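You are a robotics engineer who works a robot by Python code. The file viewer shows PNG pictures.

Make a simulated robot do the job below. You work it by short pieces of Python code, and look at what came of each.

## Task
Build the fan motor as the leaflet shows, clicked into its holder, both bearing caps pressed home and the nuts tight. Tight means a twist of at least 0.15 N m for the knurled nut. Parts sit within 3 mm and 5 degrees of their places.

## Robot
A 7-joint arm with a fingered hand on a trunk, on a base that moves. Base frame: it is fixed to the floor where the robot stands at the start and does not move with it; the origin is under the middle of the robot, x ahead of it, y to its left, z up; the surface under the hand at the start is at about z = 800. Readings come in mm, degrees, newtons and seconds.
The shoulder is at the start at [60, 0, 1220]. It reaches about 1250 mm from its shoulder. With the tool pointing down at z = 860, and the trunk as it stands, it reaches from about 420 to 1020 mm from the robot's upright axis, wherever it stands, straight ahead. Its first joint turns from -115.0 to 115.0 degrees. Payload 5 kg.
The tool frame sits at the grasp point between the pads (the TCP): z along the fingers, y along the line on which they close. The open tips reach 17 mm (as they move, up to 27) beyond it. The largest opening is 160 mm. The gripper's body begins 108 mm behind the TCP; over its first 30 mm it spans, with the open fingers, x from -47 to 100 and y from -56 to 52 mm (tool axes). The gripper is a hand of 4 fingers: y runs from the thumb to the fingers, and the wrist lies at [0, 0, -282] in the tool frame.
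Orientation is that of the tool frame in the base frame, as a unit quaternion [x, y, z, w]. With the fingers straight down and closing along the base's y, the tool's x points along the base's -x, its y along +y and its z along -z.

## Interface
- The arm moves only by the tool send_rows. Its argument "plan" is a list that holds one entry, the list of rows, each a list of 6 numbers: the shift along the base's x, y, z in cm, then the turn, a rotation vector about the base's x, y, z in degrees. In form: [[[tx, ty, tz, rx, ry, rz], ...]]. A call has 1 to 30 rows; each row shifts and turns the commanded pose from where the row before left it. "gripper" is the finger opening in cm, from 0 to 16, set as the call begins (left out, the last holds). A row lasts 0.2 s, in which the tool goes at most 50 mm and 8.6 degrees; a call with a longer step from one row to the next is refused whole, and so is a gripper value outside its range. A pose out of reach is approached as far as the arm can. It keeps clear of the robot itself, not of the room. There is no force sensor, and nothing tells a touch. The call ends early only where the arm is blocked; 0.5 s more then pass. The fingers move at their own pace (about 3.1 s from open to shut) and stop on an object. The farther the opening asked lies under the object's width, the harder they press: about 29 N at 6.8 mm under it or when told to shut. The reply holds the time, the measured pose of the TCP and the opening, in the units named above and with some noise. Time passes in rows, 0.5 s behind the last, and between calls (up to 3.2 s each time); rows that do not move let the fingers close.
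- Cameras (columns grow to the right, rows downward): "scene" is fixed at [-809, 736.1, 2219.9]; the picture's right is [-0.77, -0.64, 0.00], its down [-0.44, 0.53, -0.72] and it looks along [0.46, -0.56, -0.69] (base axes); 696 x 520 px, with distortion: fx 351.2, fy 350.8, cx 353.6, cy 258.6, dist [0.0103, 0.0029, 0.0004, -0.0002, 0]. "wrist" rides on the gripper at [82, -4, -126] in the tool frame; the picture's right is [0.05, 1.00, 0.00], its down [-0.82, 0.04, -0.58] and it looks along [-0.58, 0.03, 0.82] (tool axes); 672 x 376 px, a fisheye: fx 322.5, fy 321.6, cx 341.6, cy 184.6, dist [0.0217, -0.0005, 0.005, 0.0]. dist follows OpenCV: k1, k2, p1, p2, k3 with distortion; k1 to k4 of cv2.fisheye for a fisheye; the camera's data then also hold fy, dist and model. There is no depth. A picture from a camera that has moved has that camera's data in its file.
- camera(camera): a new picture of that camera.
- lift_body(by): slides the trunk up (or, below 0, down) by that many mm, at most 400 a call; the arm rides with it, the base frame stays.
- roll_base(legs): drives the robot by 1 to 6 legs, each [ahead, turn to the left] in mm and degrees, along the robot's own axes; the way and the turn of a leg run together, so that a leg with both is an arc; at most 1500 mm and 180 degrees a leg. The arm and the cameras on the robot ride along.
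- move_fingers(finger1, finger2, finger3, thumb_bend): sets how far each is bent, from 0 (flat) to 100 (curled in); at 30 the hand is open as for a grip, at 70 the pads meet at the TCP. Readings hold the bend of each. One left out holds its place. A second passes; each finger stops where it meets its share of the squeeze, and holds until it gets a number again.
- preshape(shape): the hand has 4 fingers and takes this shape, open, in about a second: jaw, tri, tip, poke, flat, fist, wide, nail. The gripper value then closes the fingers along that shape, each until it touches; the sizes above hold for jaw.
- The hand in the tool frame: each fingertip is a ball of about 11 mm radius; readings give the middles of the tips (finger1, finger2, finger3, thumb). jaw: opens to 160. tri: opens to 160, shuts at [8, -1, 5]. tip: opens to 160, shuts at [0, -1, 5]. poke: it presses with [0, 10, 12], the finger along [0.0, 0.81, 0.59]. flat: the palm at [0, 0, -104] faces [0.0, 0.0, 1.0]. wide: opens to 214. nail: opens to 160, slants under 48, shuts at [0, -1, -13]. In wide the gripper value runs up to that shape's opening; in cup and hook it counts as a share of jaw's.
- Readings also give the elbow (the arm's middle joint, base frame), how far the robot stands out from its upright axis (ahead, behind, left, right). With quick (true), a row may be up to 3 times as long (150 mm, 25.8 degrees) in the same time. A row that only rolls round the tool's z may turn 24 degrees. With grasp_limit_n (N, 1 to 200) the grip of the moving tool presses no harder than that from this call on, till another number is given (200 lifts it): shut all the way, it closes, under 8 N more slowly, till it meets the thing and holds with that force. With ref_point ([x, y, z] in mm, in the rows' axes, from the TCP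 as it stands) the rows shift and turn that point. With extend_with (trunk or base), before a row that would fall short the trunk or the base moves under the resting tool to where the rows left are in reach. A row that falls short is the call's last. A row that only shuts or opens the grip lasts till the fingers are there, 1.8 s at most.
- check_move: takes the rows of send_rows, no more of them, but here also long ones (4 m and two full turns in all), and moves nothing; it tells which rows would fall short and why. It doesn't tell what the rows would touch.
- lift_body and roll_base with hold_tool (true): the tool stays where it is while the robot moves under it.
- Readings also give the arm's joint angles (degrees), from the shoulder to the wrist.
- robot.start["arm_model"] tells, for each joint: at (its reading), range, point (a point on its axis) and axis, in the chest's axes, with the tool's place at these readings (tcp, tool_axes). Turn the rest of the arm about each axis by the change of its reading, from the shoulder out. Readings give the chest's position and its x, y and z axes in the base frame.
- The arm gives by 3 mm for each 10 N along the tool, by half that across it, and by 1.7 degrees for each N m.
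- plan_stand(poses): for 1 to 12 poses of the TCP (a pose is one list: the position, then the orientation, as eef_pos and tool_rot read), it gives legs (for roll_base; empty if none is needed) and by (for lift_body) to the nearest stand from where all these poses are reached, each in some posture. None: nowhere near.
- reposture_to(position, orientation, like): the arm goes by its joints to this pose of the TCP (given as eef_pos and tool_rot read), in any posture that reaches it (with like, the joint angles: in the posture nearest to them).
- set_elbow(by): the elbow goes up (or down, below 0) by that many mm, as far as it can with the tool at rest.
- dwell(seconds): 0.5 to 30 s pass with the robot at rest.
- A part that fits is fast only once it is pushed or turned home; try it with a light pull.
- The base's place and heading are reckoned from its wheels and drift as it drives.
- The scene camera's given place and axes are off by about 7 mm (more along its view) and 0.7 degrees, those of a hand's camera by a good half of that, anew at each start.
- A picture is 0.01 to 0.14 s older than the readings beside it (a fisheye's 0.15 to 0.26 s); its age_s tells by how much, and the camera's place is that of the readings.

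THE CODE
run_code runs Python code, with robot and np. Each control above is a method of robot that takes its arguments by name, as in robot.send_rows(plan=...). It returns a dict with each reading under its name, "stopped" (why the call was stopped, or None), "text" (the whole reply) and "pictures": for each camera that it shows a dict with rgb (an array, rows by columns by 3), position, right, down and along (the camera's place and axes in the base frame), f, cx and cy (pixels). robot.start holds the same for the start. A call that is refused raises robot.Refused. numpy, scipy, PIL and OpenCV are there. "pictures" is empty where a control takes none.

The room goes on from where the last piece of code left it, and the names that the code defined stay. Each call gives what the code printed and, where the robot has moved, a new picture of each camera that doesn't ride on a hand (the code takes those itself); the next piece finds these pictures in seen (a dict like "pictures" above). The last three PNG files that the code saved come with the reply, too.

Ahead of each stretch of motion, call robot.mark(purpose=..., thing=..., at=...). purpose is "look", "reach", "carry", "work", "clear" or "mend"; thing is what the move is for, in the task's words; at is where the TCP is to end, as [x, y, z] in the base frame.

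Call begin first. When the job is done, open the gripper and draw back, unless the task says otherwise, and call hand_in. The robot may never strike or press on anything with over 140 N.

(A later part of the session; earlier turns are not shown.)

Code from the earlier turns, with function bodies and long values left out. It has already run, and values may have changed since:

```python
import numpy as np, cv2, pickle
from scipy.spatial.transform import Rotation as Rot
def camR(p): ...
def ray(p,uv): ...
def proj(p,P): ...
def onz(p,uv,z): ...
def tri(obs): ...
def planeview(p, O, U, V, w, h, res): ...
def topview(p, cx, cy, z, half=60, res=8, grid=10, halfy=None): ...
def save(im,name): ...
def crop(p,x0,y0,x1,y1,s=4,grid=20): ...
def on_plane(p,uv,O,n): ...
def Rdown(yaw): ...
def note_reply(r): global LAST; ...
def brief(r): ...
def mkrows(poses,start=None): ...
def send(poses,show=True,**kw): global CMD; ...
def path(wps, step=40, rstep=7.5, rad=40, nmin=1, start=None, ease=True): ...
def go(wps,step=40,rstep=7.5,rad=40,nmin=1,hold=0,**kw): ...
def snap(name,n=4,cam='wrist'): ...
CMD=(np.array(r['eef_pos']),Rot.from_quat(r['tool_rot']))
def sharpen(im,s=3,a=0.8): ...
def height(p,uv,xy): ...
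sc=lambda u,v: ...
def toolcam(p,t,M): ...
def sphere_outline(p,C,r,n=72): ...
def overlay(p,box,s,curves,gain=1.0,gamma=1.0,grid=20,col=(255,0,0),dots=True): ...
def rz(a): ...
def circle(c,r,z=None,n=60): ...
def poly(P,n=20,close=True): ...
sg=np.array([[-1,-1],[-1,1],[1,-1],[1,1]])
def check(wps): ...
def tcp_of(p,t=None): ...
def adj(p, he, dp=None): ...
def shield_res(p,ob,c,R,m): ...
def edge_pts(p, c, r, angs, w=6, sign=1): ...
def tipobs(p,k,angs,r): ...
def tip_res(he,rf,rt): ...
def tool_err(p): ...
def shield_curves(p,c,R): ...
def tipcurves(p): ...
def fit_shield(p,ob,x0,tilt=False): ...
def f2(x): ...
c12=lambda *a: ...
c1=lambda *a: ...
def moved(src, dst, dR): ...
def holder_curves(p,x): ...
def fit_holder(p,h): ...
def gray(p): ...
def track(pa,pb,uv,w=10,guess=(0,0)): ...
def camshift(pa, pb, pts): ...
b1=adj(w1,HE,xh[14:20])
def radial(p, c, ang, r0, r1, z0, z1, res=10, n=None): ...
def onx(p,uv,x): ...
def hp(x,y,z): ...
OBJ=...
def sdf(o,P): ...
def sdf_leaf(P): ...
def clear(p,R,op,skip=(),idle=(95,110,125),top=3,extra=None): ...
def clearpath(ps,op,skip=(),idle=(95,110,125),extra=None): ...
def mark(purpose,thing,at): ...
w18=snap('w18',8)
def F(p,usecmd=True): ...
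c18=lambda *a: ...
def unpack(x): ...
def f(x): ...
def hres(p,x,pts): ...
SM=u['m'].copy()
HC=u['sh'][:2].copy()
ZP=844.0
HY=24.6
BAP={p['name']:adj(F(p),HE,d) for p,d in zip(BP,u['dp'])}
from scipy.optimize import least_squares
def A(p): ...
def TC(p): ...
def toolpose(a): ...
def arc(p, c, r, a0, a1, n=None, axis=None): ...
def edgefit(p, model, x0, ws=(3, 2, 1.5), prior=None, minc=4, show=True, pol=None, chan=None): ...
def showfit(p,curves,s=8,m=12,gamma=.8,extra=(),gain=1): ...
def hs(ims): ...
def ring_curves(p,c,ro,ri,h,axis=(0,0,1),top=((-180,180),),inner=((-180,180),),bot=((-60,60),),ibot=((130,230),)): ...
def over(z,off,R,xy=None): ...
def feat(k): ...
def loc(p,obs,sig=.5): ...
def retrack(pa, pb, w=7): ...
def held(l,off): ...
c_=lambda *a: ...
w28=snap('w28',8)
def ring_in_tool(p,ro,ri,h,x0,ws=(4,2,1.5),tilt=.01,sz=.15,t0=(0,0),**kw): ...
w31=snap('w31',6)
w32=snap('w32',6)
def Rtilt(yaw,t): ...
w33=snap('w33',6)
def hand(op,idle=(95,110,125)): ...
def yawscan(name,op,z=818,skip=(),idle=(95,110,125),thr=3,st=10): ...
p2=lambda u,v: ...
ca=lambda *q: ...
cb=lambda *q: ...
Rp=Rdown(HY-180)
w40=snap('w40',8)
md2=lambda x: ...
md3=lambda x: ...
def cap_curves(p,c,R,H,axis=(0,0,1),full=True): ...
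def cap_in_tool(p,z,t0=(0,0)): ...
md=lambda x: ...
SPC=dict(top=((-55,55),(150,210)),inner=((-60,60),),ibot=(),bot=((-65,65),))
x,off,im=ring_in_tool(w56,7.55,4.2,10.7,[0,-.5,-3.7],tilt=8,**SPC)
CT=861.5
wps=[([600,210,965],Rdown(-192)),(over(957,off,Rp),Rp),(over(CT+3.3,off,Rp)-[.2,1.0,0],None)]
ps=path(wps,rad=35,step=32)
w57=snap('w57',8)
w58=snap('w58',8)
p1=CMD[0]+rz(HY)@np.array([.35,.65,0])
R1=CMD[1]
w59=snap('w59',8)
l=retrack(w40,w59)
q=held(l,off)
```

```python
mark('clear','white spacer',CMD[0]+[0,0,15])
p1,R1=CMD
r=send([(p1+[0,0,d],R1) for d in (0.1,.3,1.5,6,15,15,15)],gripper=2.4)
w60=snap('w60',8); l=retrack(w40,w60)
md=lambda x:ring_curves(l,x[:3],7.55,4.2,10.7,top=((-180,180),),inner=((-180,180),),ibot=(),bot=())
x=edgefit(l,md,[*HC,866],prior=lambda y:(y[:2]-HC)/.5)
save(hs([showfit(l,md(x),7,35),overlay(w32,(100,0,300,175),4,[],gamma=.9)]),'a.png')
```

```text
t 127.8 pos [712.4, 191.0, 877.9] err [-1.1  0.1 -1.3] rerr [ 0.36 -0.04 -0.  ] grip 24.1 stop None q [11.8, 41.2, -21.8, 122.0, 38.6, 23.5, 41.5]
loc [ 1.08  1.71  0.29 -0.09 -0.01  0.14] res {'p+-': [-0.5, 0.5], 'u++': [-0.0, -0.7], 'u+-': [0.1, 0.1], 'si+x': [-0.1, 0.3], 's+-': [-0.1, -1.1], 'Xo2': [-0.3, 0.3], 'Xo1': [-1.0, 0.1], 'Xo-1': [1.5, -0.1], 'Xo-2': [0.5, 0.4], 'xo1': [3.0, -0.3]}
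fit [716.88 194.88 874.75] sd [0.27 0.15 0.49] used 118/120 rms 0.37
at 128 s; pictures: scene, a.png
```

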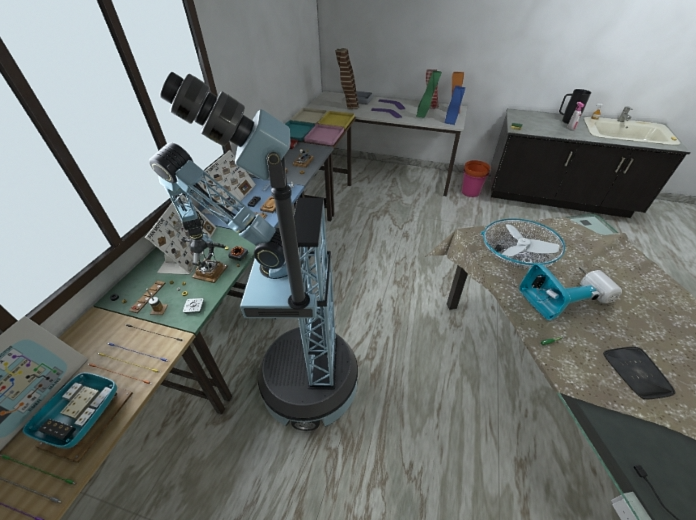

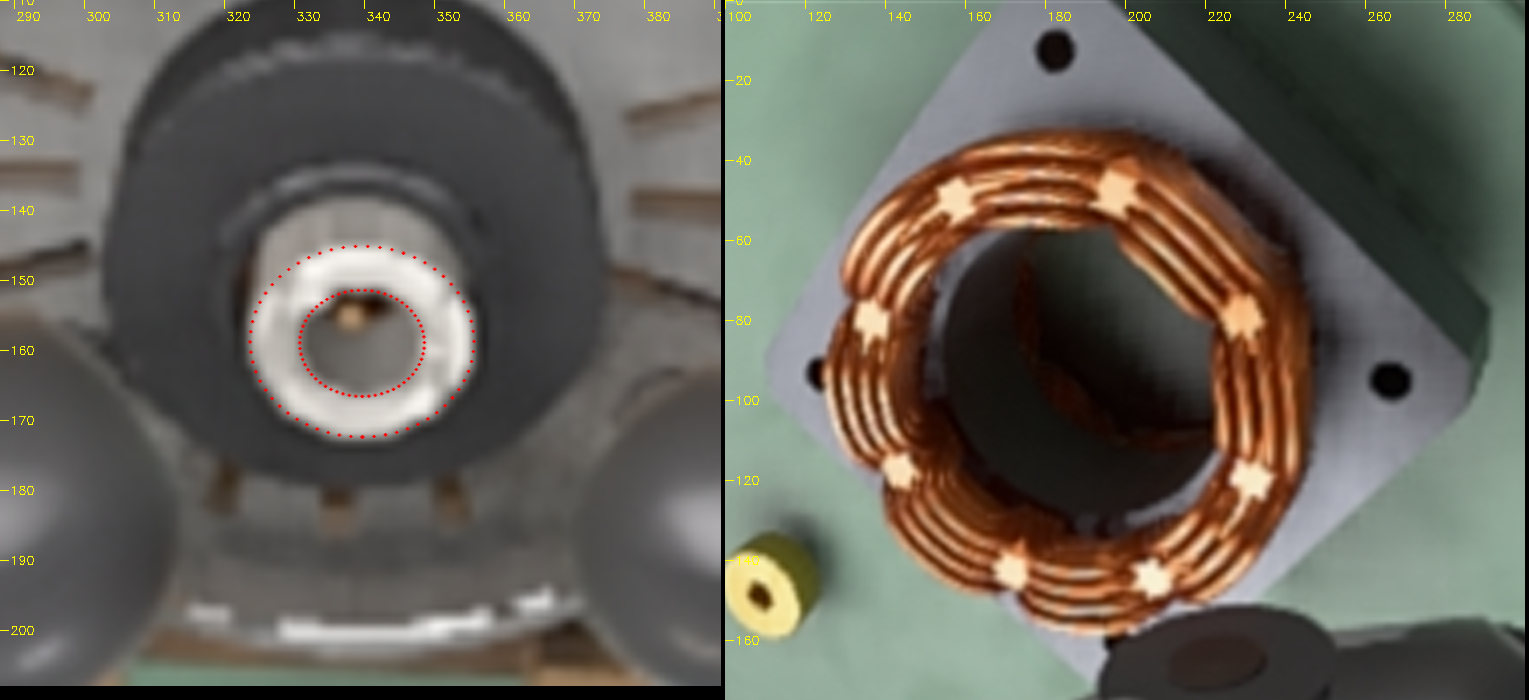

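```python
obs=[(A(w32),0,[182.4,12.6]),(A(w32),1,[266.3,95.2]),(A(w32),2,[123.6,93.2]),(A(w31),1,[432,81.3]),(A(w28),1,[451.6,105.6]),(A(w33),1,[237.4,127.1]),
     (BAP['w1'],3,proj(b1,[732.3,47.7,810])[0]),(BAP['w1'],1,proj(b1,[667.5,24.4,810])[0]),(BAP['w1'],0,proj(b1,[690.7,-40.3,810])[0]),(BAP['w18'],2,[356.3,311])]
def f(x): return np.concatenate([proj(p,np.r_[x[:2],x[2]]+rz(x[3])@np.r_[sg[k]*32,0])[0]-uv for p,k,uv in obs])
so=least_squares(f,[700,8,836,20],loss='soft_l1'); ST=so.x; print(ST.round(2),so.fun.round(1))
OBJ['stator']=(ST[0],ST[1],41,41,ST[3],800,ST[2]); OBJ['coil']=(ST[0],ST[1],36,800,ST[2]+11)
a=A(w32); sq=lambda h,z:np.r_[ST[:2],0]+poly([[-h,-h,z],[-h,h,z],[h,h,z],[h,-h,z]],30)@rz(ST[3]).T
save(hs([overlay(a,(100,0,300,175),4,[proj(a,sq(41,ST[2])),proj(a,sq(41,ST[2]-24))],gamma=.8),overlay(w18,(225,235,380,355),4.5,[proj(BAP['w18'],sq(41,ST[2])),proj(BAP['w18'],sq(41,ST[2]-24))],gamma=.8)]),'a.png')
```

```text
[700.89   9.55 836.21  19.53] [-0.6 -0.7 -0.   0.  -0.7  0.1 -1.6  0.2 -1.4  1.7 -0.9 -1.2 -0.4  0.  -0.3 -0.1 -0.5 -0.2 -0.1 -1.2]
at 128 s; pictures: a.png
```

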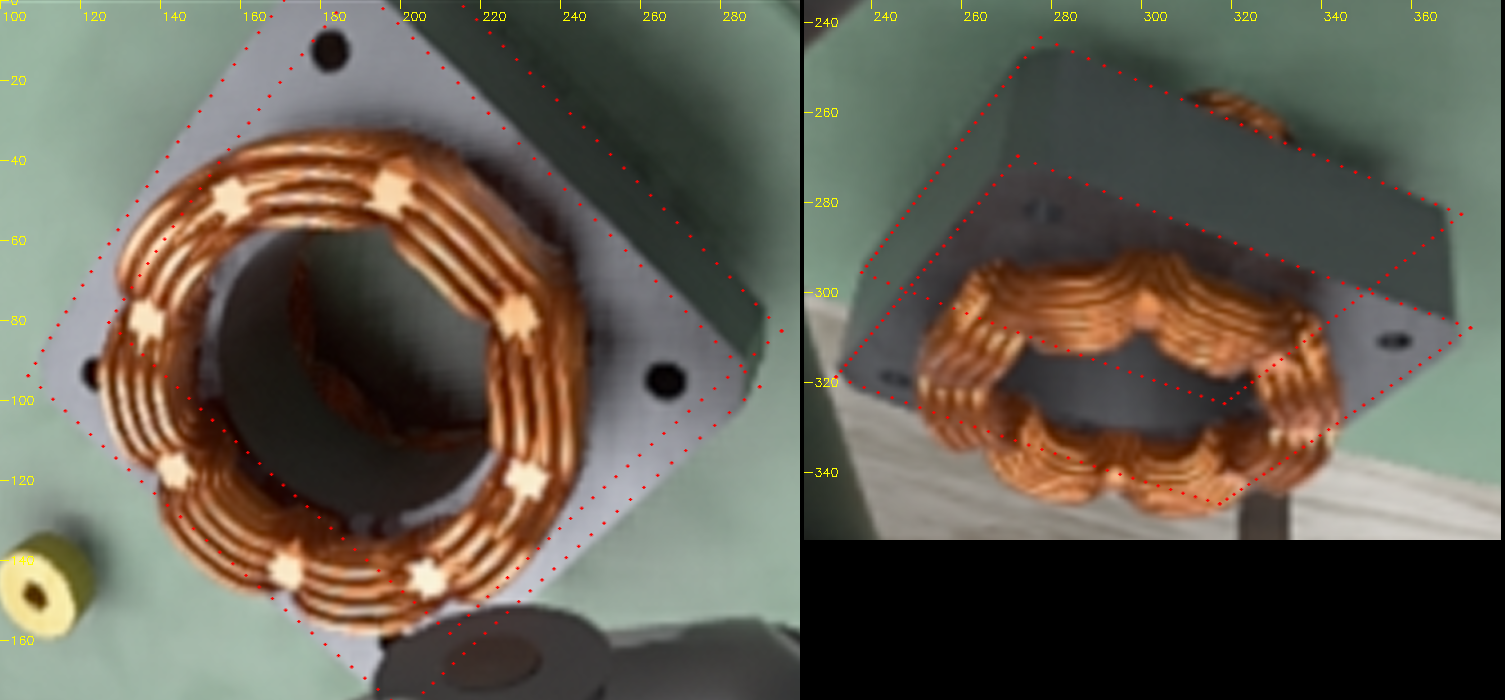

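```python
Rg=Rdown(ST[3]-180); G=np.array([ST[0],ST[1],830.5]); p0=CMD[0]
wps=[(np.r_[p0[:2],950],None),(G+[0,40,120],Rg),(G+[0,0,75],Rg)]
ps=path(wps,rad=40,step=35); print(len(ps),clearpath(ps,25,idle=(124,)))
mark('reach','stator',G)
r=send(ps)
r=robot.preshape(shape='jaw'); note_reply(r); SHAPE='jaw'
ps=path([(G+[0,0,6],None)],step=12); r=send(ps+[ps[-1]]*2,gripper=10.8,grasp_limit_n=200); print(r['fingertips'])
w61=snap('w61',8); a=A(w61)
save(overlay(a,(120,0,560,330),3,[proj(a,sq(41.5,ST[2]))]+[proj(a,np.r_[ST[:3]]+rz(ST[3])@np.r_[s_*32,0]) for s_ in sg],gamma=.7),'a.png')
```

```text
9 [(14.1, 'stud1'), (16.0, 'stud3'), (16.8, 'stud0'), (18.7, 'stud2'), (34.4, 'post0')]
t 129.9 pos [701.7, 11.4, 905.2] err [ 0.8  1.8 -0.3] rerr [0.34 0.06 0.17] grip 24.1 stop None q [28.3, 38.0, -25.3, 124.5, 38.7, 25.5, 26.6]
t 132.7 pos [700.1, 10.3, 836.0] err [-0.8  0.7 -0.5] rerr [ 0.32  0.17 -0.07] grip 107.2 stop None q [34.6, 44.8, -17.6, 123.2, 43.8, 18.3, 21.7]
[[31.0, 62.5, 6.7], [-0.1, 62.9, 6.9], [-29.6, 63.2, 6.6], [-0.3, -65.3, 4.7]]
at 133 s; pictures: scene, a.png
```

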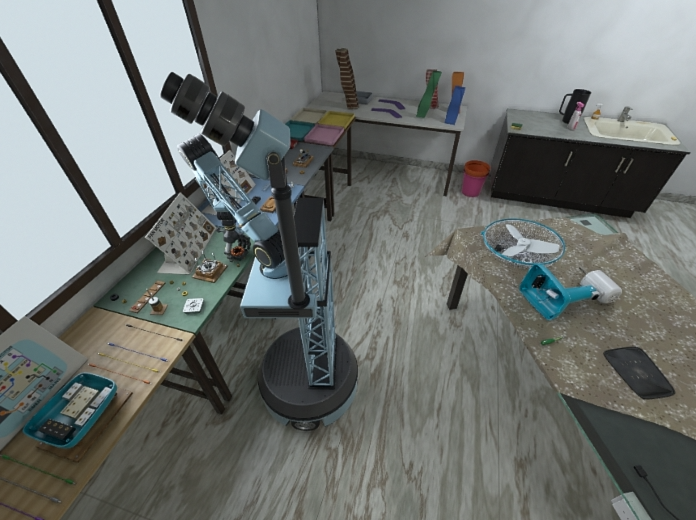

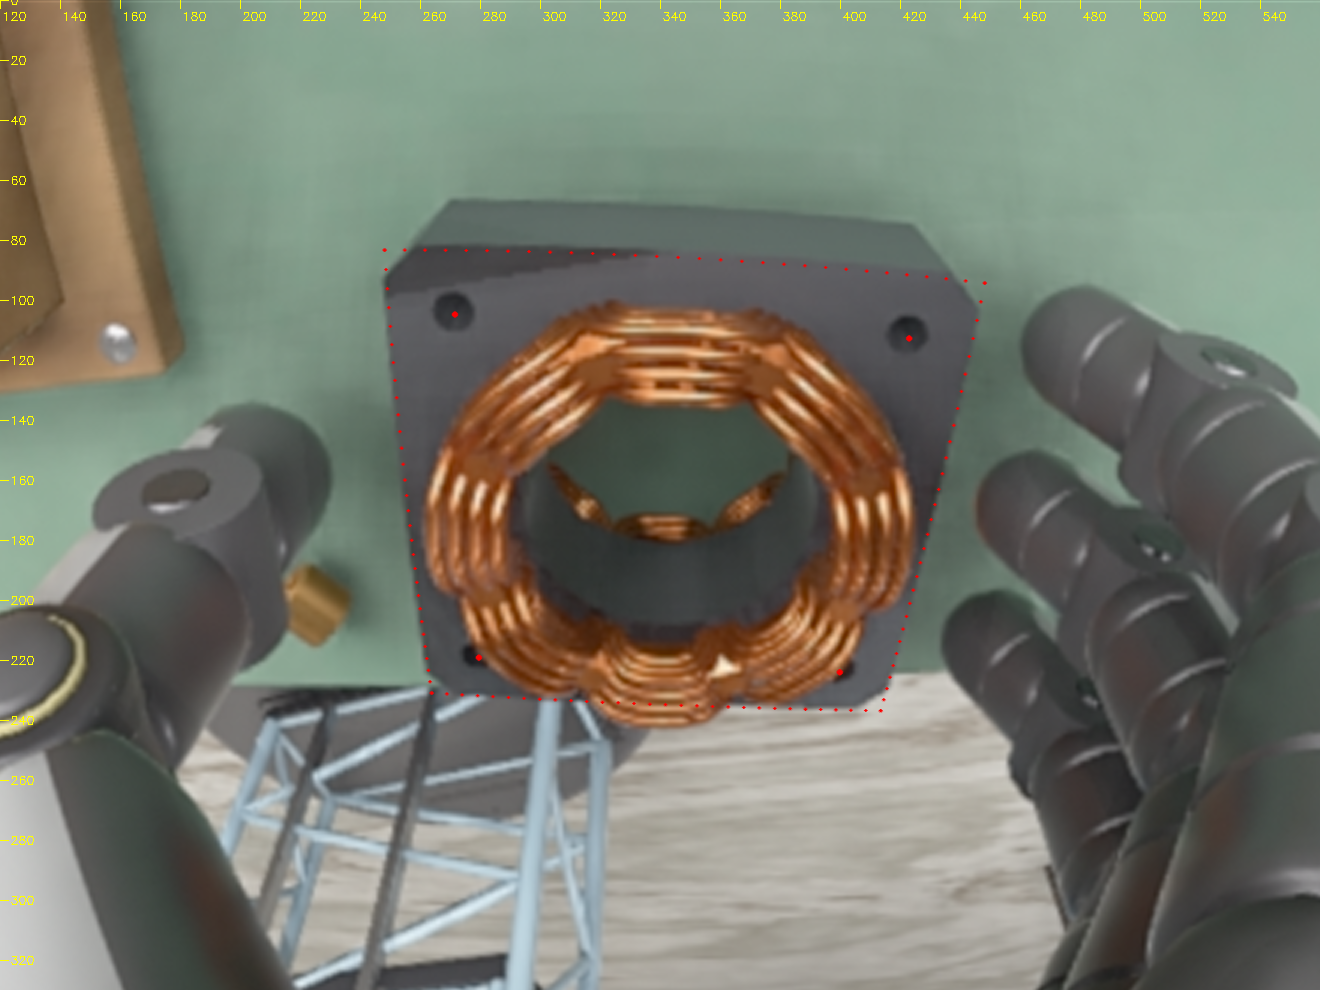

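```python
def stator_curves(p,c,R,hw,rh,T,flipz=False):
    # c: centre of the top face; R: axes (x toward the camera, z up)
    L=lambda P:np.array(c)+np.array(P,float)@R.T
    ax=R[:,2]; o=[]
    for s_ in(1,-1): o.append(arc(p,L([32,32*s_,0]),rh,-180,180,24,axis=ax))
    o.append(L(np.linspace([hw,-34,-T],[hw,34,-T],30)))
    for s_ in(1,-1):
        o.append(L(np.linspace([35,hw*s_,0],[12,hw*s_,0],12))); o.append(L(np.linspace([-16,hw*s_,0],[-34,hw*s_,0],8)))
        o.append(L(np.linspace([-hw,s_*20,0],[-hw,s_*34,0],6)))
    return o
md=lambda x:stator_curves(a,[x[0],x[1],x[2]],rz(x[3]),x[4],x[5],x[6])
xs_=edgefit(a,md,[*ST,41.5,2.9,24],ws=(4,2,1.2)); save(showfit(a,md(xs_),5,gamma=.7),'a.png')
e,Rt=toolpose(a); t_=Rt.inv().apply(xs_[:3]-e); print(e,t_, 'yaw',(Rt*Rdown(xs_[3]-180).inv()).as_rotvec(degrees=True))
```

```text
fit [701.09   9.79 835.8   19.66  41.98   2.91  23.85] sd [0.06 0.04 0.13 0.04 0.06 0.02 0.24] used 129/130 rms 0.19
[700.36088774  10.61577902 835.23164002] [ 0.40995247  1.01351118 -0.57345867] yaw [ 0.28511535  0.14305789 -0.14206439]
at 133 s; pictures: a.png
```

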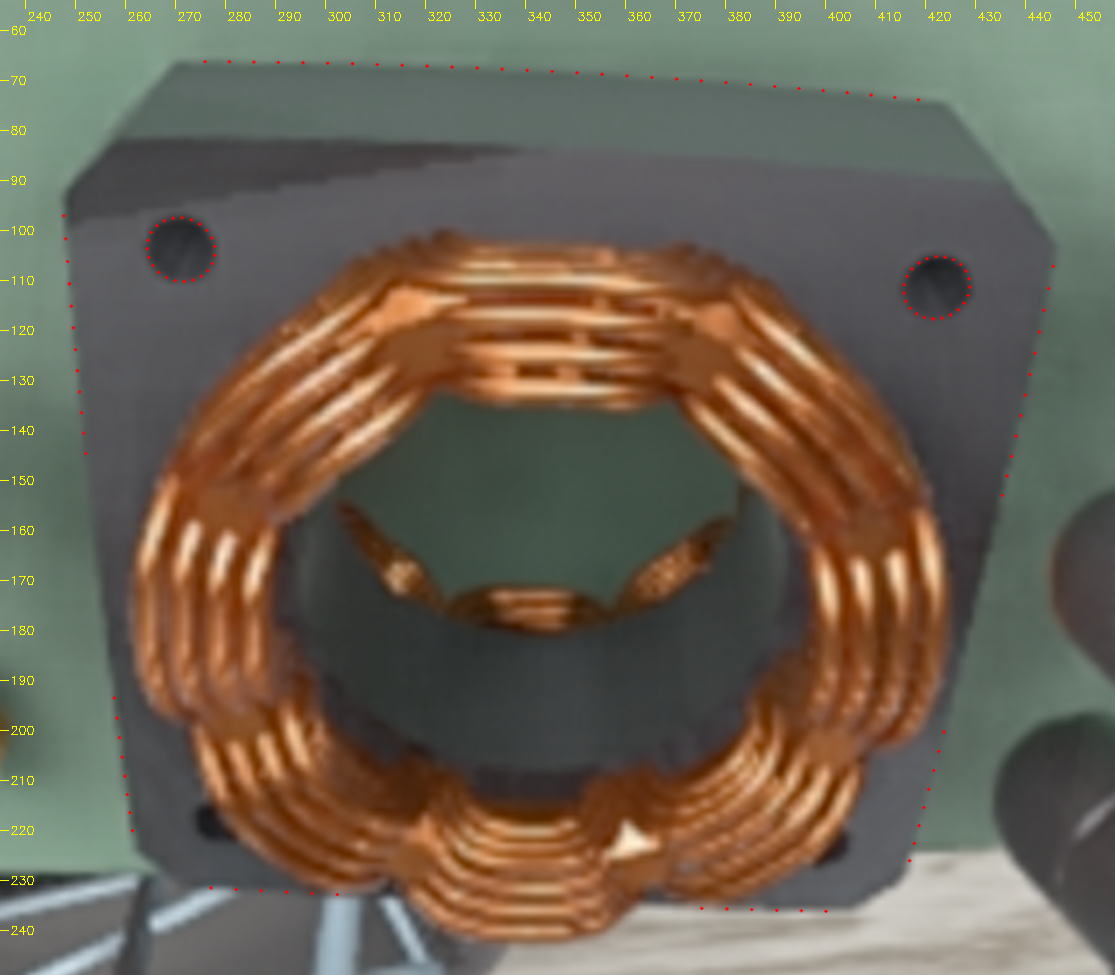

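```python
p1=CMD[0]+CMD[1].apply([.4,1.6,5.3]); R1=Rot.from_rotvec([-.25,-.12,.14],degrees=True)*CMD[1]
r=send([(p1,R1)]*2)
r=send([(p1,R1)]*4,gripper=0); print(r['fingertips'],r['bend'])
def stator_in_tool(p,x0):
    t=TC(p); Rf=lambda x:Rot.from_rotvec(x[3:6],degrees=True).as_matrix()@np.diag([1,-1,-1.])
    def md(x):
        o=stator_curves(t,x[:3],Rf(x),42,2.9,24); return o[:3]+o[3:4]+o[5:6]+o[8:9]+[np.array(x[:3])+np.linspace([42,-34,0],[42,34,0],20)@Rf(x).T][:0]
    x=edgefit(t,md,x0,ws=(4,2,1.2),prior=lambda y:y[3:6]/2); return x,Rf(x),showfit(t,md(x),4,25,gamma=.7)
w62=snap('w62',4); x,Rs,im0=stator_in_tool(w62,[0,-1,-6,0,0,0])
mark('carry','stator',[*HC,890])
r=send([(p1+[0,0,d],R1) for d in (4,10,18,26,30,30,30)]); print(r['fingertips'],r['bend'])
w63=snap('w63',6); x,Rs,im=stator_in_tool(w63,x); save(hs([im0,im]),'a.png')
```

```text
t 133.4 pos [701.9, 9.8, 830.6] err [ 0.1  1.6 -0.6] rerr [ 0.18 -0.12  0.48] grip 107.0 stop None q [35.0, 45.2, -17.0, 123.2, 44.0, 17.2, 21.0]
t 135.5 pos [702.4, 8.5, 830.3] err [ 0.6  0.3 -0.9] rerr [ 0.06 -0.14  0.48] grip 77.4 stop None q [35.0, 45.3, -16.9, 123.2, 44.0, 17.1, 21.0]
[[30.2, 48.2, 6.0], [-0.2, 47.7, 6.3], [-30.5, 48.0, 4.8], [0.0, -53.0, 3.4]] [51.0, 51.0, 51.0, 50.0]
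fit [-0.33 -0.54 -6.2   0.31 -0.27  0.37] sd [0.04 0.04 0.08 0.24 0.08 0.11] used 101/102 rms 0.21
t 137.0 pos [702.2, 8.0, 860.2] err [ 0.4 -0.2 -1. ] rerr [ 0.18 -0.12  0.48] grip 77.4 stop None q [32.4, 42.2, -20.3, 123.9, 42.0, 20.3, 23.1]
[[30.2, 48.2, 6.0], [-0.2, 47.7, 6.3], [-30.5, 48.0, 4.8], [0.0, -53.0, 3.4]] [51.0, 51.0, 51.0, 50.0]
fit [-0.28 -1.   -5.91  0.16 -0.43  0.29] sd [0.05 0.04 0.1  0.28 0.09 0.12] used 100/102 rms 0.25
at 137 s; pictures: scene, a.png
```

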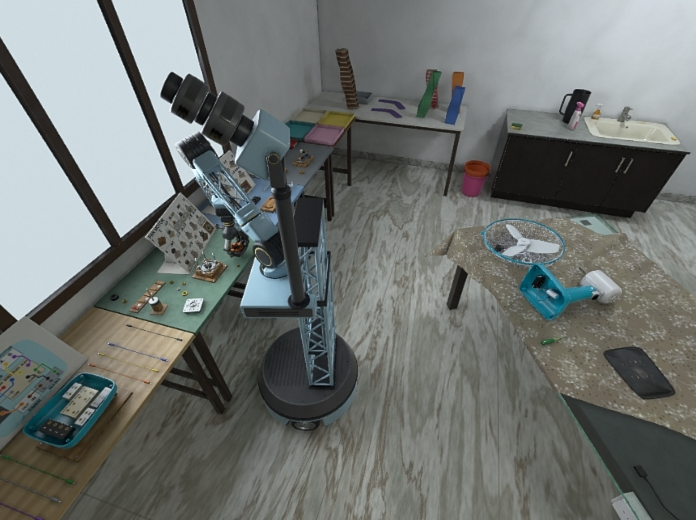

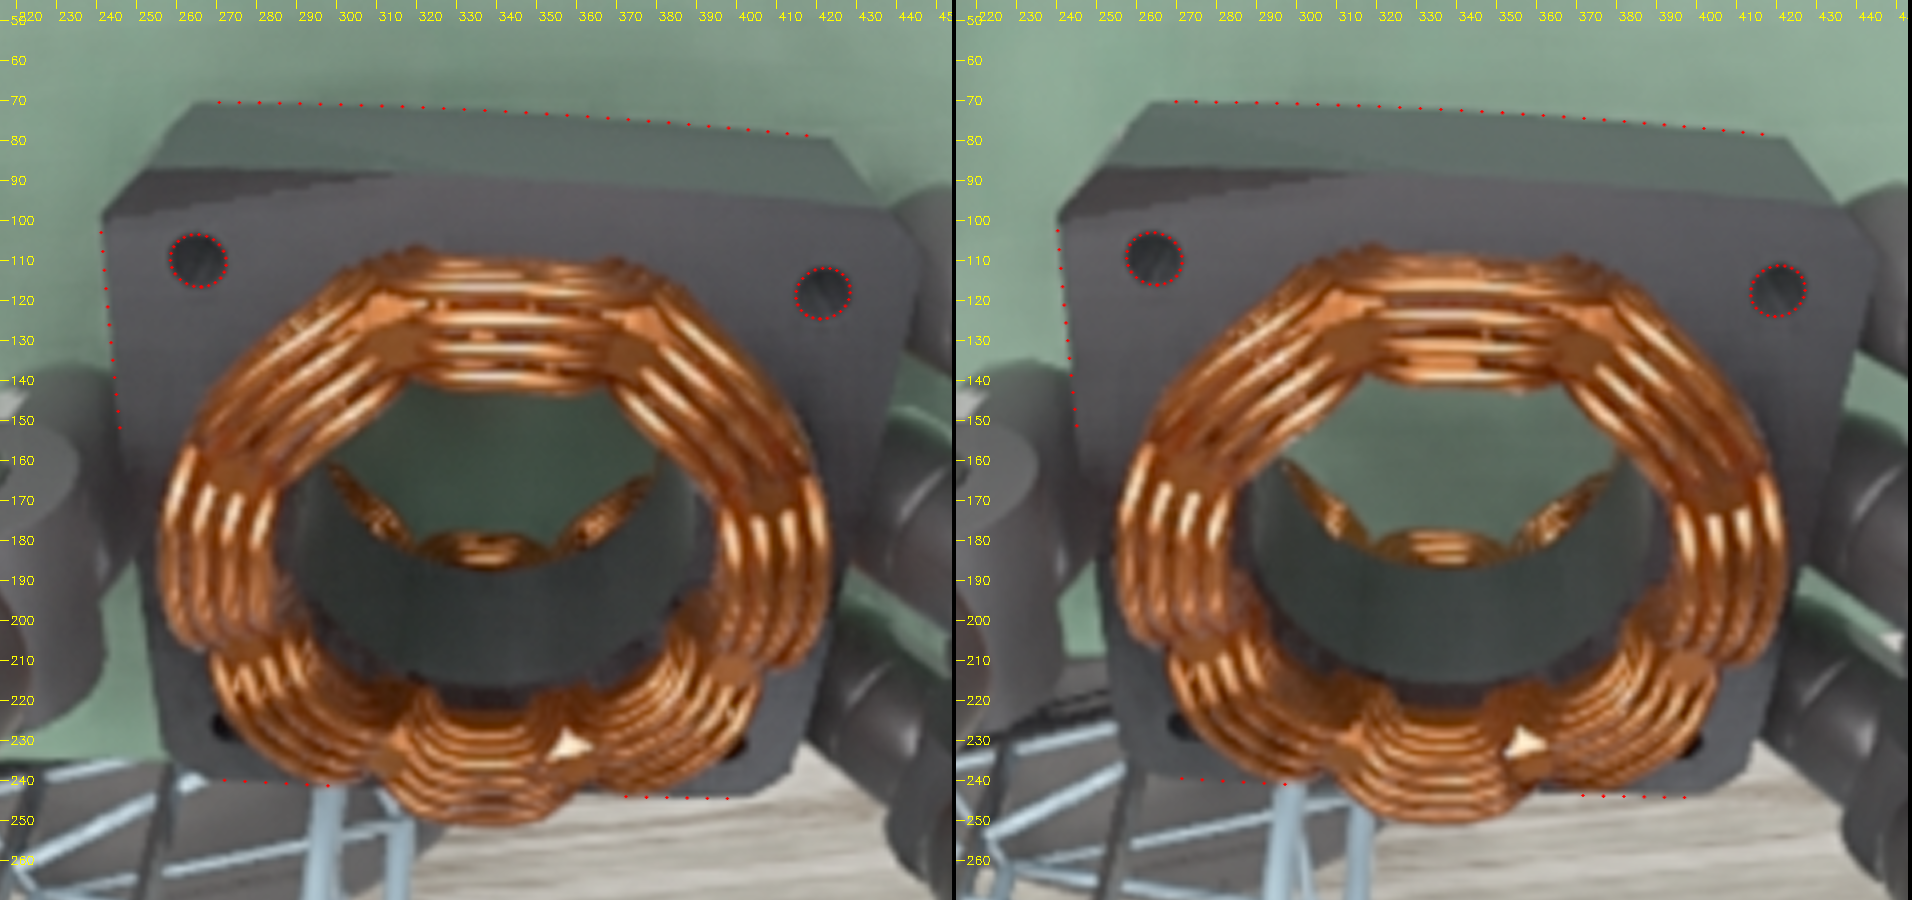

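```python
SX=x.copy(); offS=SX[:3]+Rs@np.array([0,0,-24.]); print(offS)
Rq=Rot.from_matrix(rz(HY)@Rs.T); print((Rq*Rp.inv()).as_rotvec(degrees=True))
UT=ZP+SM[2]
wps=[([703,30,975],Rq),(over(952,offS,Rq)+[0,-25,0],None),(over(UT+4.5,offS,Rq)-[.3,1,0]+[0,0,12],None),(over(UT+4.5,offS,Rq)-[.3,1,-.8],None)]
ps=path(wps,rad=30,step=28)
ex=np.array([[xx,yy,18,12] for xx in(-30,0,30) for yy in(-30,0,30)])
for p,R in ps[-7:]: print(p.round(),end=' ')
r=send(ps+[ps[-1]]*2)
w64=snap('w64',8); a=A(w64); x,Rs2,im=stator_in_tool(w64,SX)
ks=['p++','p+-','s++','s+-','Xo2','Xo1','Xo-1','Xo-2','yo2','Yo2']
save(overlay(a,(190,0,490,130),4.5,[proj(a,feat(k)) for k in ks],gamma=.8,grid=10),'a.png'); save(overlay(a,(0,0,672,376),2,[],gamma=.8,grid=40),'b.png')
```

```text
[-0.45775537 -1.06795273 18.09305628]
[ 0.03350557 -0.46069843  0.2914636 ]
[705.  49. 973.] [707.  77. 973.] [709. 105. 972.] [711. 133. 971.] [713. 161. 970.] [714. 187. 962.] [714. 192. 950.] t 139.8 pos [714.8, 193.3, 948.2] err [ 1.2  1.2 -1.5] rerr [0.29 0.06 0.29] grip 77.4 stop None q [6.0, 34.6, -28.7, 122.5, 33.2, 30.2, 46.1]
fit [-0.23 -1.03 -5.65  0.57 -0.27  0.42] sd [0.05 0.04 0.09 0.26 0.08 0.12] used 97/102 rms 0.22
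at 140 s; pictures: scene, a.png, b.png
```

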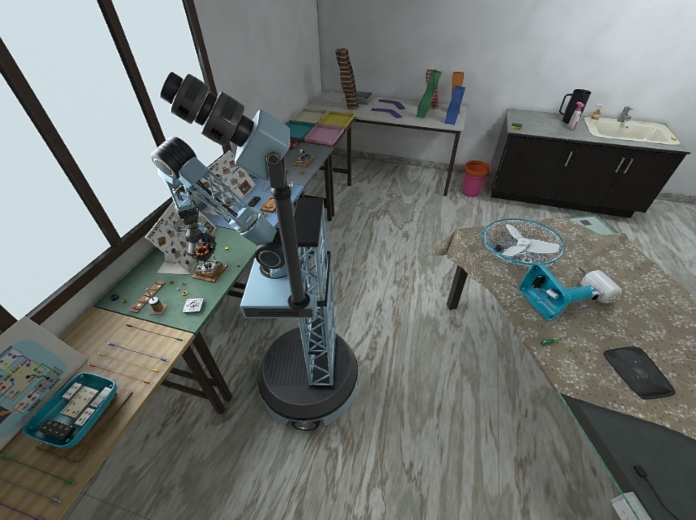

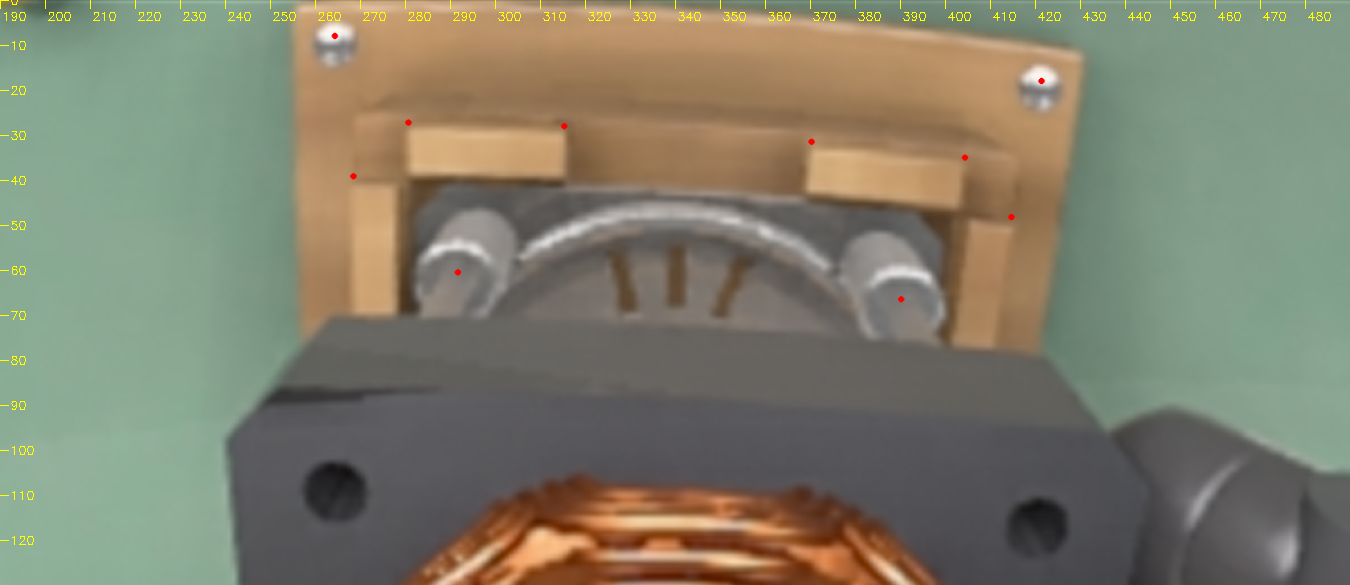

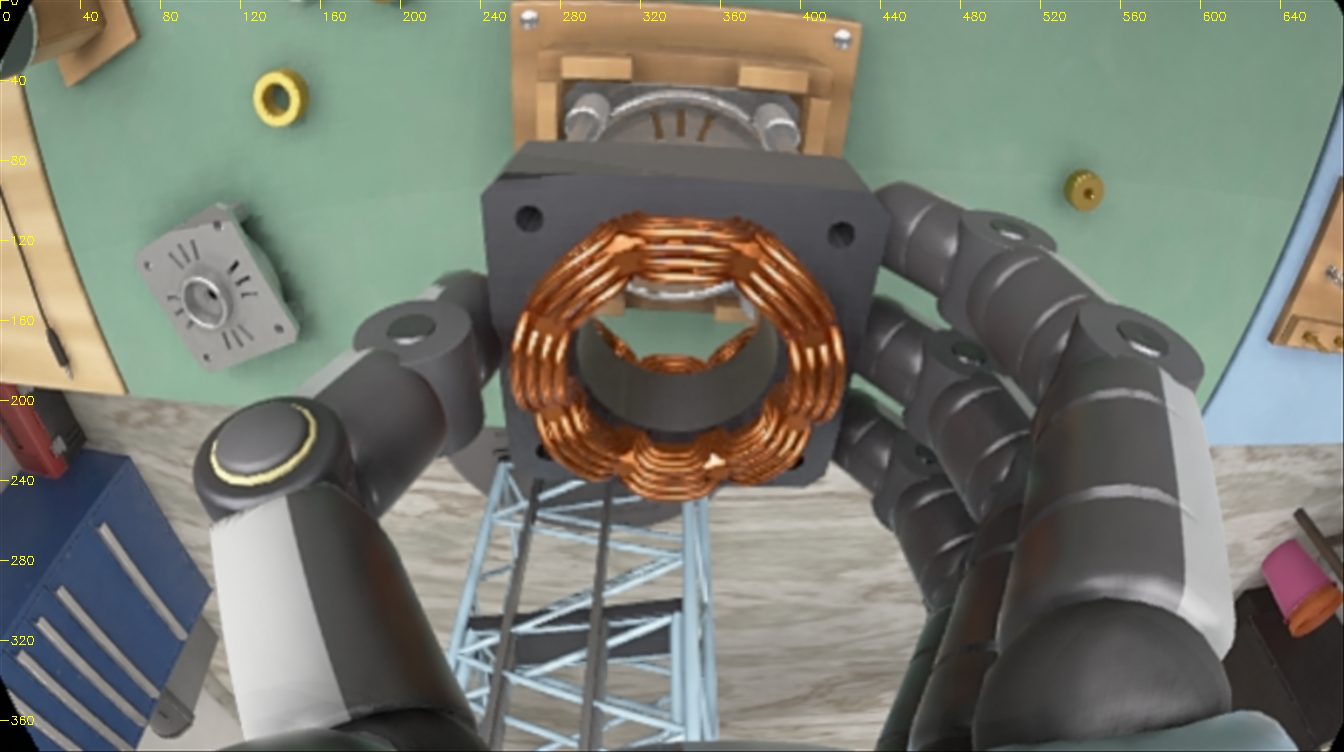

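```python
cc_=lambda *a:np.array(a,float)/4.5+[190,0]
l=loc(w64,{'p++':cc_(458,277),'p+-':cc_(902,302),'s++':cc_(335,46),'s+-':cc_(1040,88),'Xo2':cc_(409,129),'Xo1':cc_(565,133),'Xo-1':cc_(807,148),'Xo-2':cc_(964,163),'so+x':cc_(676,246),'si+x':cc_(676,305),'yo2':cc_(353,183),'Yo2':cc_(1011,223),'xo1':[313.2,156.7],'xo-1':[357.6,159]})
def stator_off(l,x,Rs,T=24):
    e,Rt=toolpose(l); Rw=Rt.as_matrix()@Rs; cb=e+Rt.apply(x[:3])-Rw[:,2]*T
    rv=Rot.from_matrix(Rw@rz(HY).T).as_rotvec(degrees=True)
    print('bottom centre',cb.round(2),'off (holder axes)',((cb-np.r_[HC,0])@rz(HY))[:2].round(2),'over tips',round(cb[2]-UT,1),'turn',rv.round(2)); return cb,rv
SX=(SX+x)/2; Rs=Rot.from_rotvec(SX[3:6],degrees=True).as_matrix()@np.diag([1,-1,-1.])
cb,rv=stator_off(l,SX,Rs)
```

```text
loc [ 0.79  0.58  0.55  0.05 -0.1  -0.15] res {'p++': [0.2, 0.4], 'p+-': [-0.4, 0.6], 's++': [0.1, -0.7], 's+-': [-0.1, -0.5], 'Xo2': [0.0, 0.1], 'Xo1': [-0.2, -0.0], 'Xo-1': [0.8, -0.1], 'Xo-2': [-0.1, -0.0], 'so+x': [0.9, -0.6], 'si+x': [0.0, 0.3], 'yo2': [0.3, 0.0], 'Yo2': [-0.3, -0.2], 'xo1': [-1.3, 0.1], 'xo-1': [-0.0, 0.1]}
bottom centre [714.7  194.25 931.06] off (holder axes) [ 1.54 -0.25] over tips 4.8 turn [0.45 0.02 0.11]
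at 140 s; pictures: none, as the robot has not moved
```

```python
p1,R1=moved(cb,np.r_[HC,UT+1.5],Rot.from_rotvec(-rv*[.7,.7,1],degrees=True))
r=send([(p1+[0,0,1.5],R1),(p1,R1),(p1,R1),(p1,R1)])
w65=snap('w65',8); l=retrack(w64,w65,6); cb,rv=stator_off(l,SX,Rs)
```

```text
t 140.7 pos [711.5, 193.5, 944.7] err [-0.6  1.7 -1.7] rerr [ 0.18 -0.13  0.4 ] grip 77.4 stop None q [5.8, 34.8, -28.6, 122.9, 33.3, 29.3, 46.2]
loc [ 0.19  0.13  1.33  0.09 -0.2  -0.03] res {'p++': [-0.1, 0.6], 'p+-': [-0.1, 0.7], 's++': [0.0, -0.7], 's+-': [-0.2, -0.3], 'Xo2': [-0.1, 0.3], 'Xo1': [-0.1, 0.4], 'Xo-1': [1.0, -0.2], 'Xo-2': [-0.0, -0.1], 'so+x': [0.8, -0.4], 'si+x': [0.3, -0.5], 'yo2': [0.0, 0.4], 'Yo2': [-0.2, -0.1], 'xo1': [-2.1, -0.4], 'xo-1': [-0.0, 0.2]}
bottom centre [711.78 193.64 928.49] off (holder axes) [-1.38  0.4 ] over tips 2.2 turn [ 0.12 -0.29  0.17]
at 141 s; pictures: scene
```

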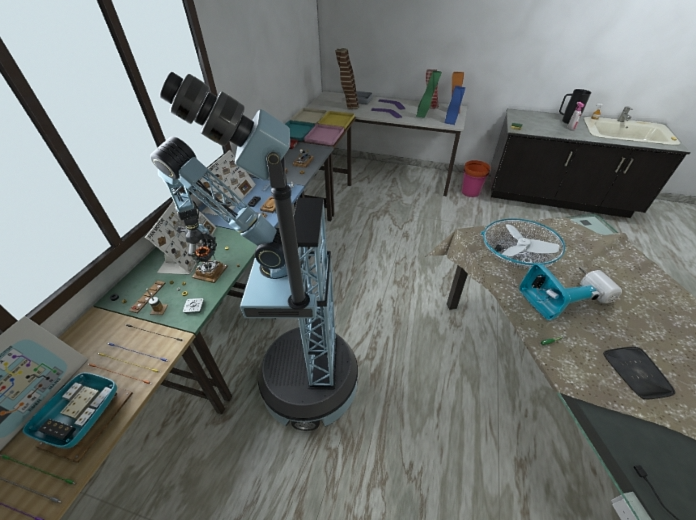

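```python
p1=CMD[0]+rz(HY)@np.array([.8,-.25,0]); R1=Rot.from_rotvec([0,0,-.15],degrees=True)*CMD[1]
r=send([(p1+[0,0,-d],R1) for d in (0,1,2.5,4,5.5,7,7,7)])
w66=snap('w66',8); l=retrack(w64,w66,6); x,Rs2,im=stator_in_tool(w66,SX); cb,rv=stator_off(l,x,Rs2)
```

```text
t 142.4 pos [713.2, 192.7, 938.7] err [ 0.3  0.8 -0.7] rerr [ 0.07 -0.16  0.08] grip 77.4 stop None q [6.2, 35.5, -28.1, 122.9, 34.0, 28.6, 46.1]
loc [ 0.87 -0.07  1.33  0.09 -0.16 -0.09] res {'p++': [0.1, 0.6], 'p+-': [0.0, 0.9], 's++': [0.1, -0.6], 's+-': [-0.0, -0.4], 'Xo2': [-0.1, -0.0], 'Xo1': [-0.2, 0.1], 'Xo-1': [0.6, -0.2], 'Xo-2': [-0.1, 0.1], 'so+x': [0.7, -0.5], 'si+x': [0.0, 1.1], 'yo2': [0.2, 0.1], 'Yo2': [-0.6, -0.6], 'xo1': [-2.8, 0.1], 'xo-1': [0.0, -0.2]}
fit [-0.19 -1.03 -5.73  0.57 -0.33  0.43] sd [0.05 0.04 0.09 0.27 0.09 0.12] used 96/102 rms 0.25
bottom centre [713.23 193.51 921.17] off (holder axes) [-0.1  -0.32] over tips -5.1 turn [ 0.21 -0.21 -0.41]
at 142 s; pictures: scene
```

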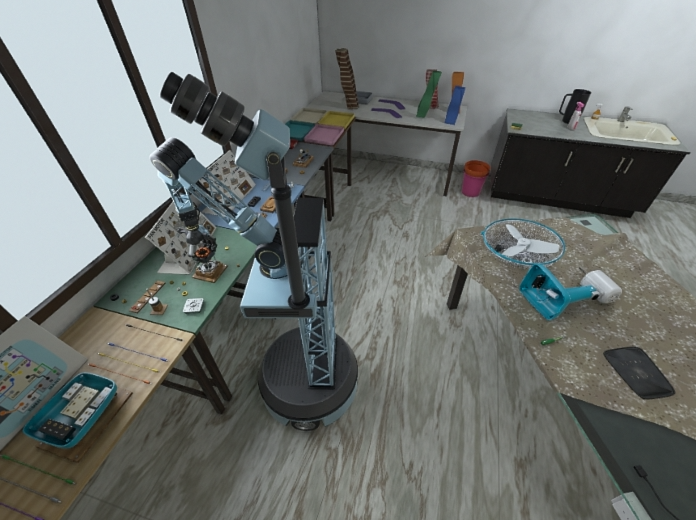

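```python
p1=CMD[0]; R1=Rot.from_rotvec([0,0,.15],degrees=True)*CMD[1]
r=send([(p1+[0,0,-d],R1) for d in (3,8,13,18,23,28,32,32)])
w67=snap('w67',6); x,Rs2,im=stator_in_tool(w67,SX)
save(overlay(w67,(190,0,490,290),4,[],gamma=.8),'a.png')
```

```text
t 144.3 pos [714.3, 193.5, 907.7] err [1.4 1.6 0.3] rerr [ 0.07 -0.16  0.4 ] grip 77.5 stop None q [8.8, 38.5, -24.9, 122.6, 36.3, 25.6, 43.6]
fit [-0.35 -0.97 -5.64 -0.4   0.45  0.08] sd [0.06 0.08 0.13 0.35 0.13 0.19] used 78/102 rms 0.55
at 144 s; pictures: scene, a.png
```

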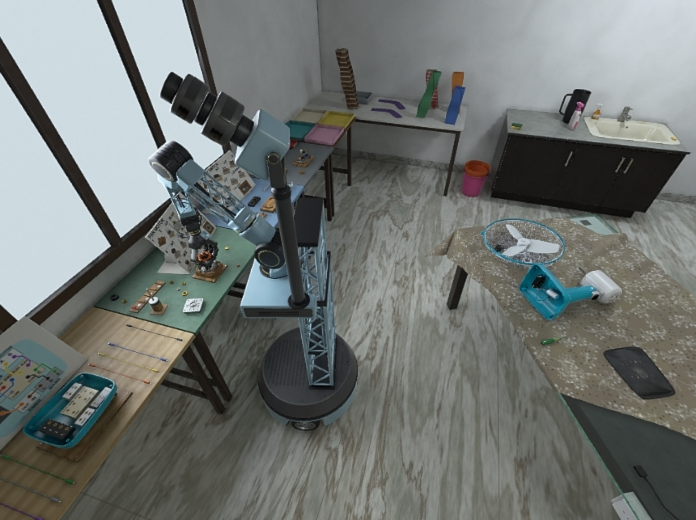

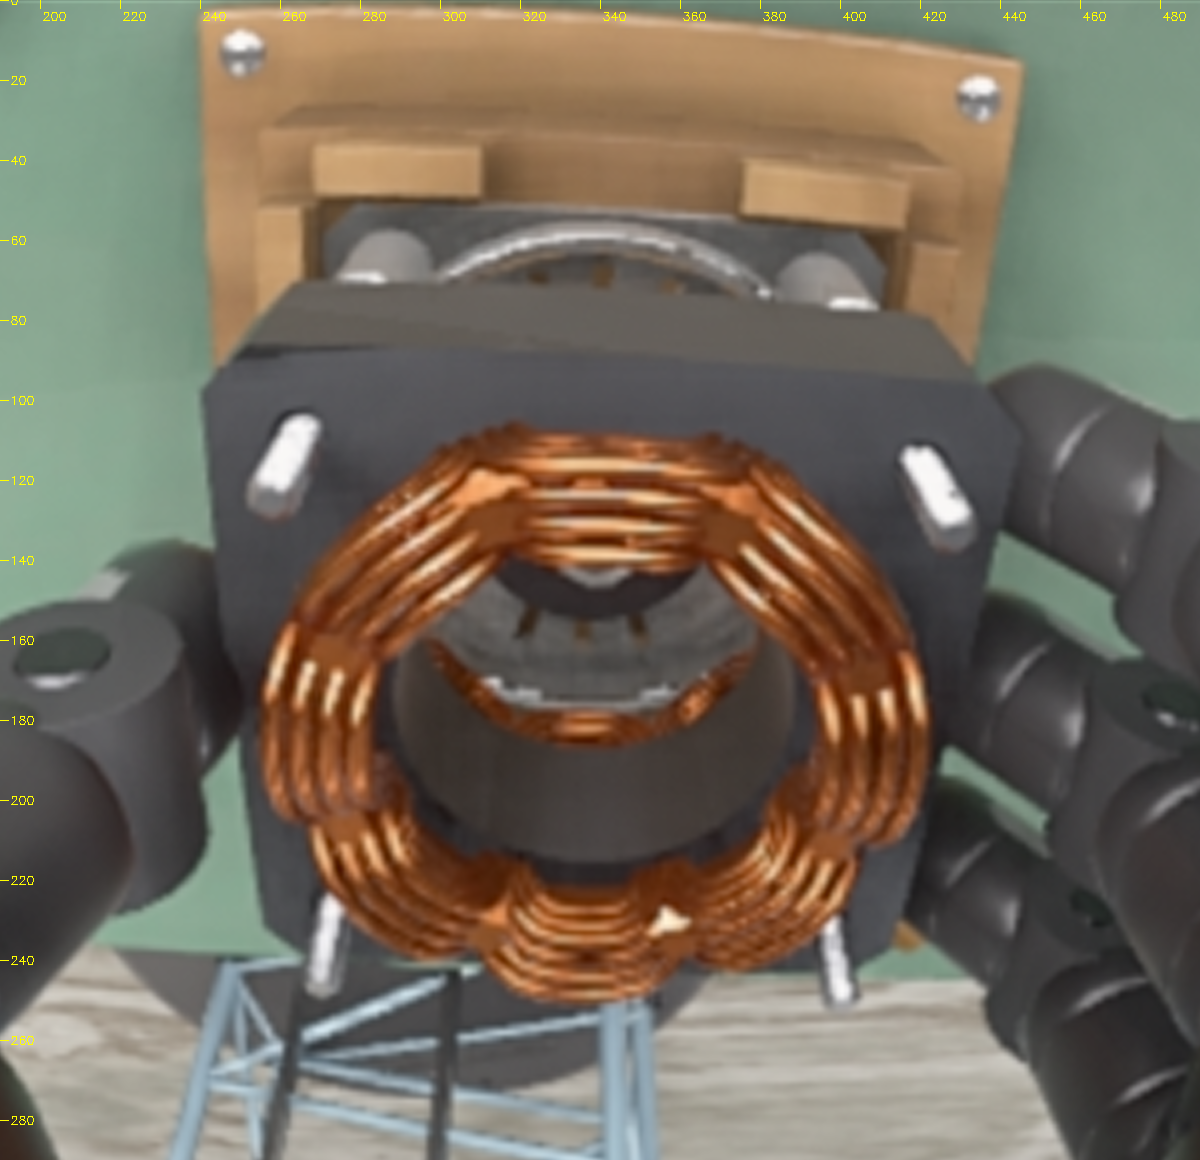

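```python
p1,R1=CMD
r=send([(p1+[.2,.2,-d],R1) for d in (4,10,15,19,21.5,22.3,22.3,22.3)])
w68=snap('w68',6); a=A(w68)
ks=['u++','u+-','u-+','u--','s++','s+-','Xo2','Xo1','Xo-1','Xo-2']
save(overlay(a,(190,0,490,310),4,[proj(a,feat(k)) for k in ks],gamma=.8),'a.png')
```

```text
t 145.9 pos [715.1, 193.0, 887.2] err [2.  0.9 2.1] rerr [ 0.07 -0.16  0.4 ] grip 77.5 stop None q [10.5, 40.4, -22.8, 122.3, 37.8, 23.8, 42.3]
at 146 s; pictures: scene, a.png
```

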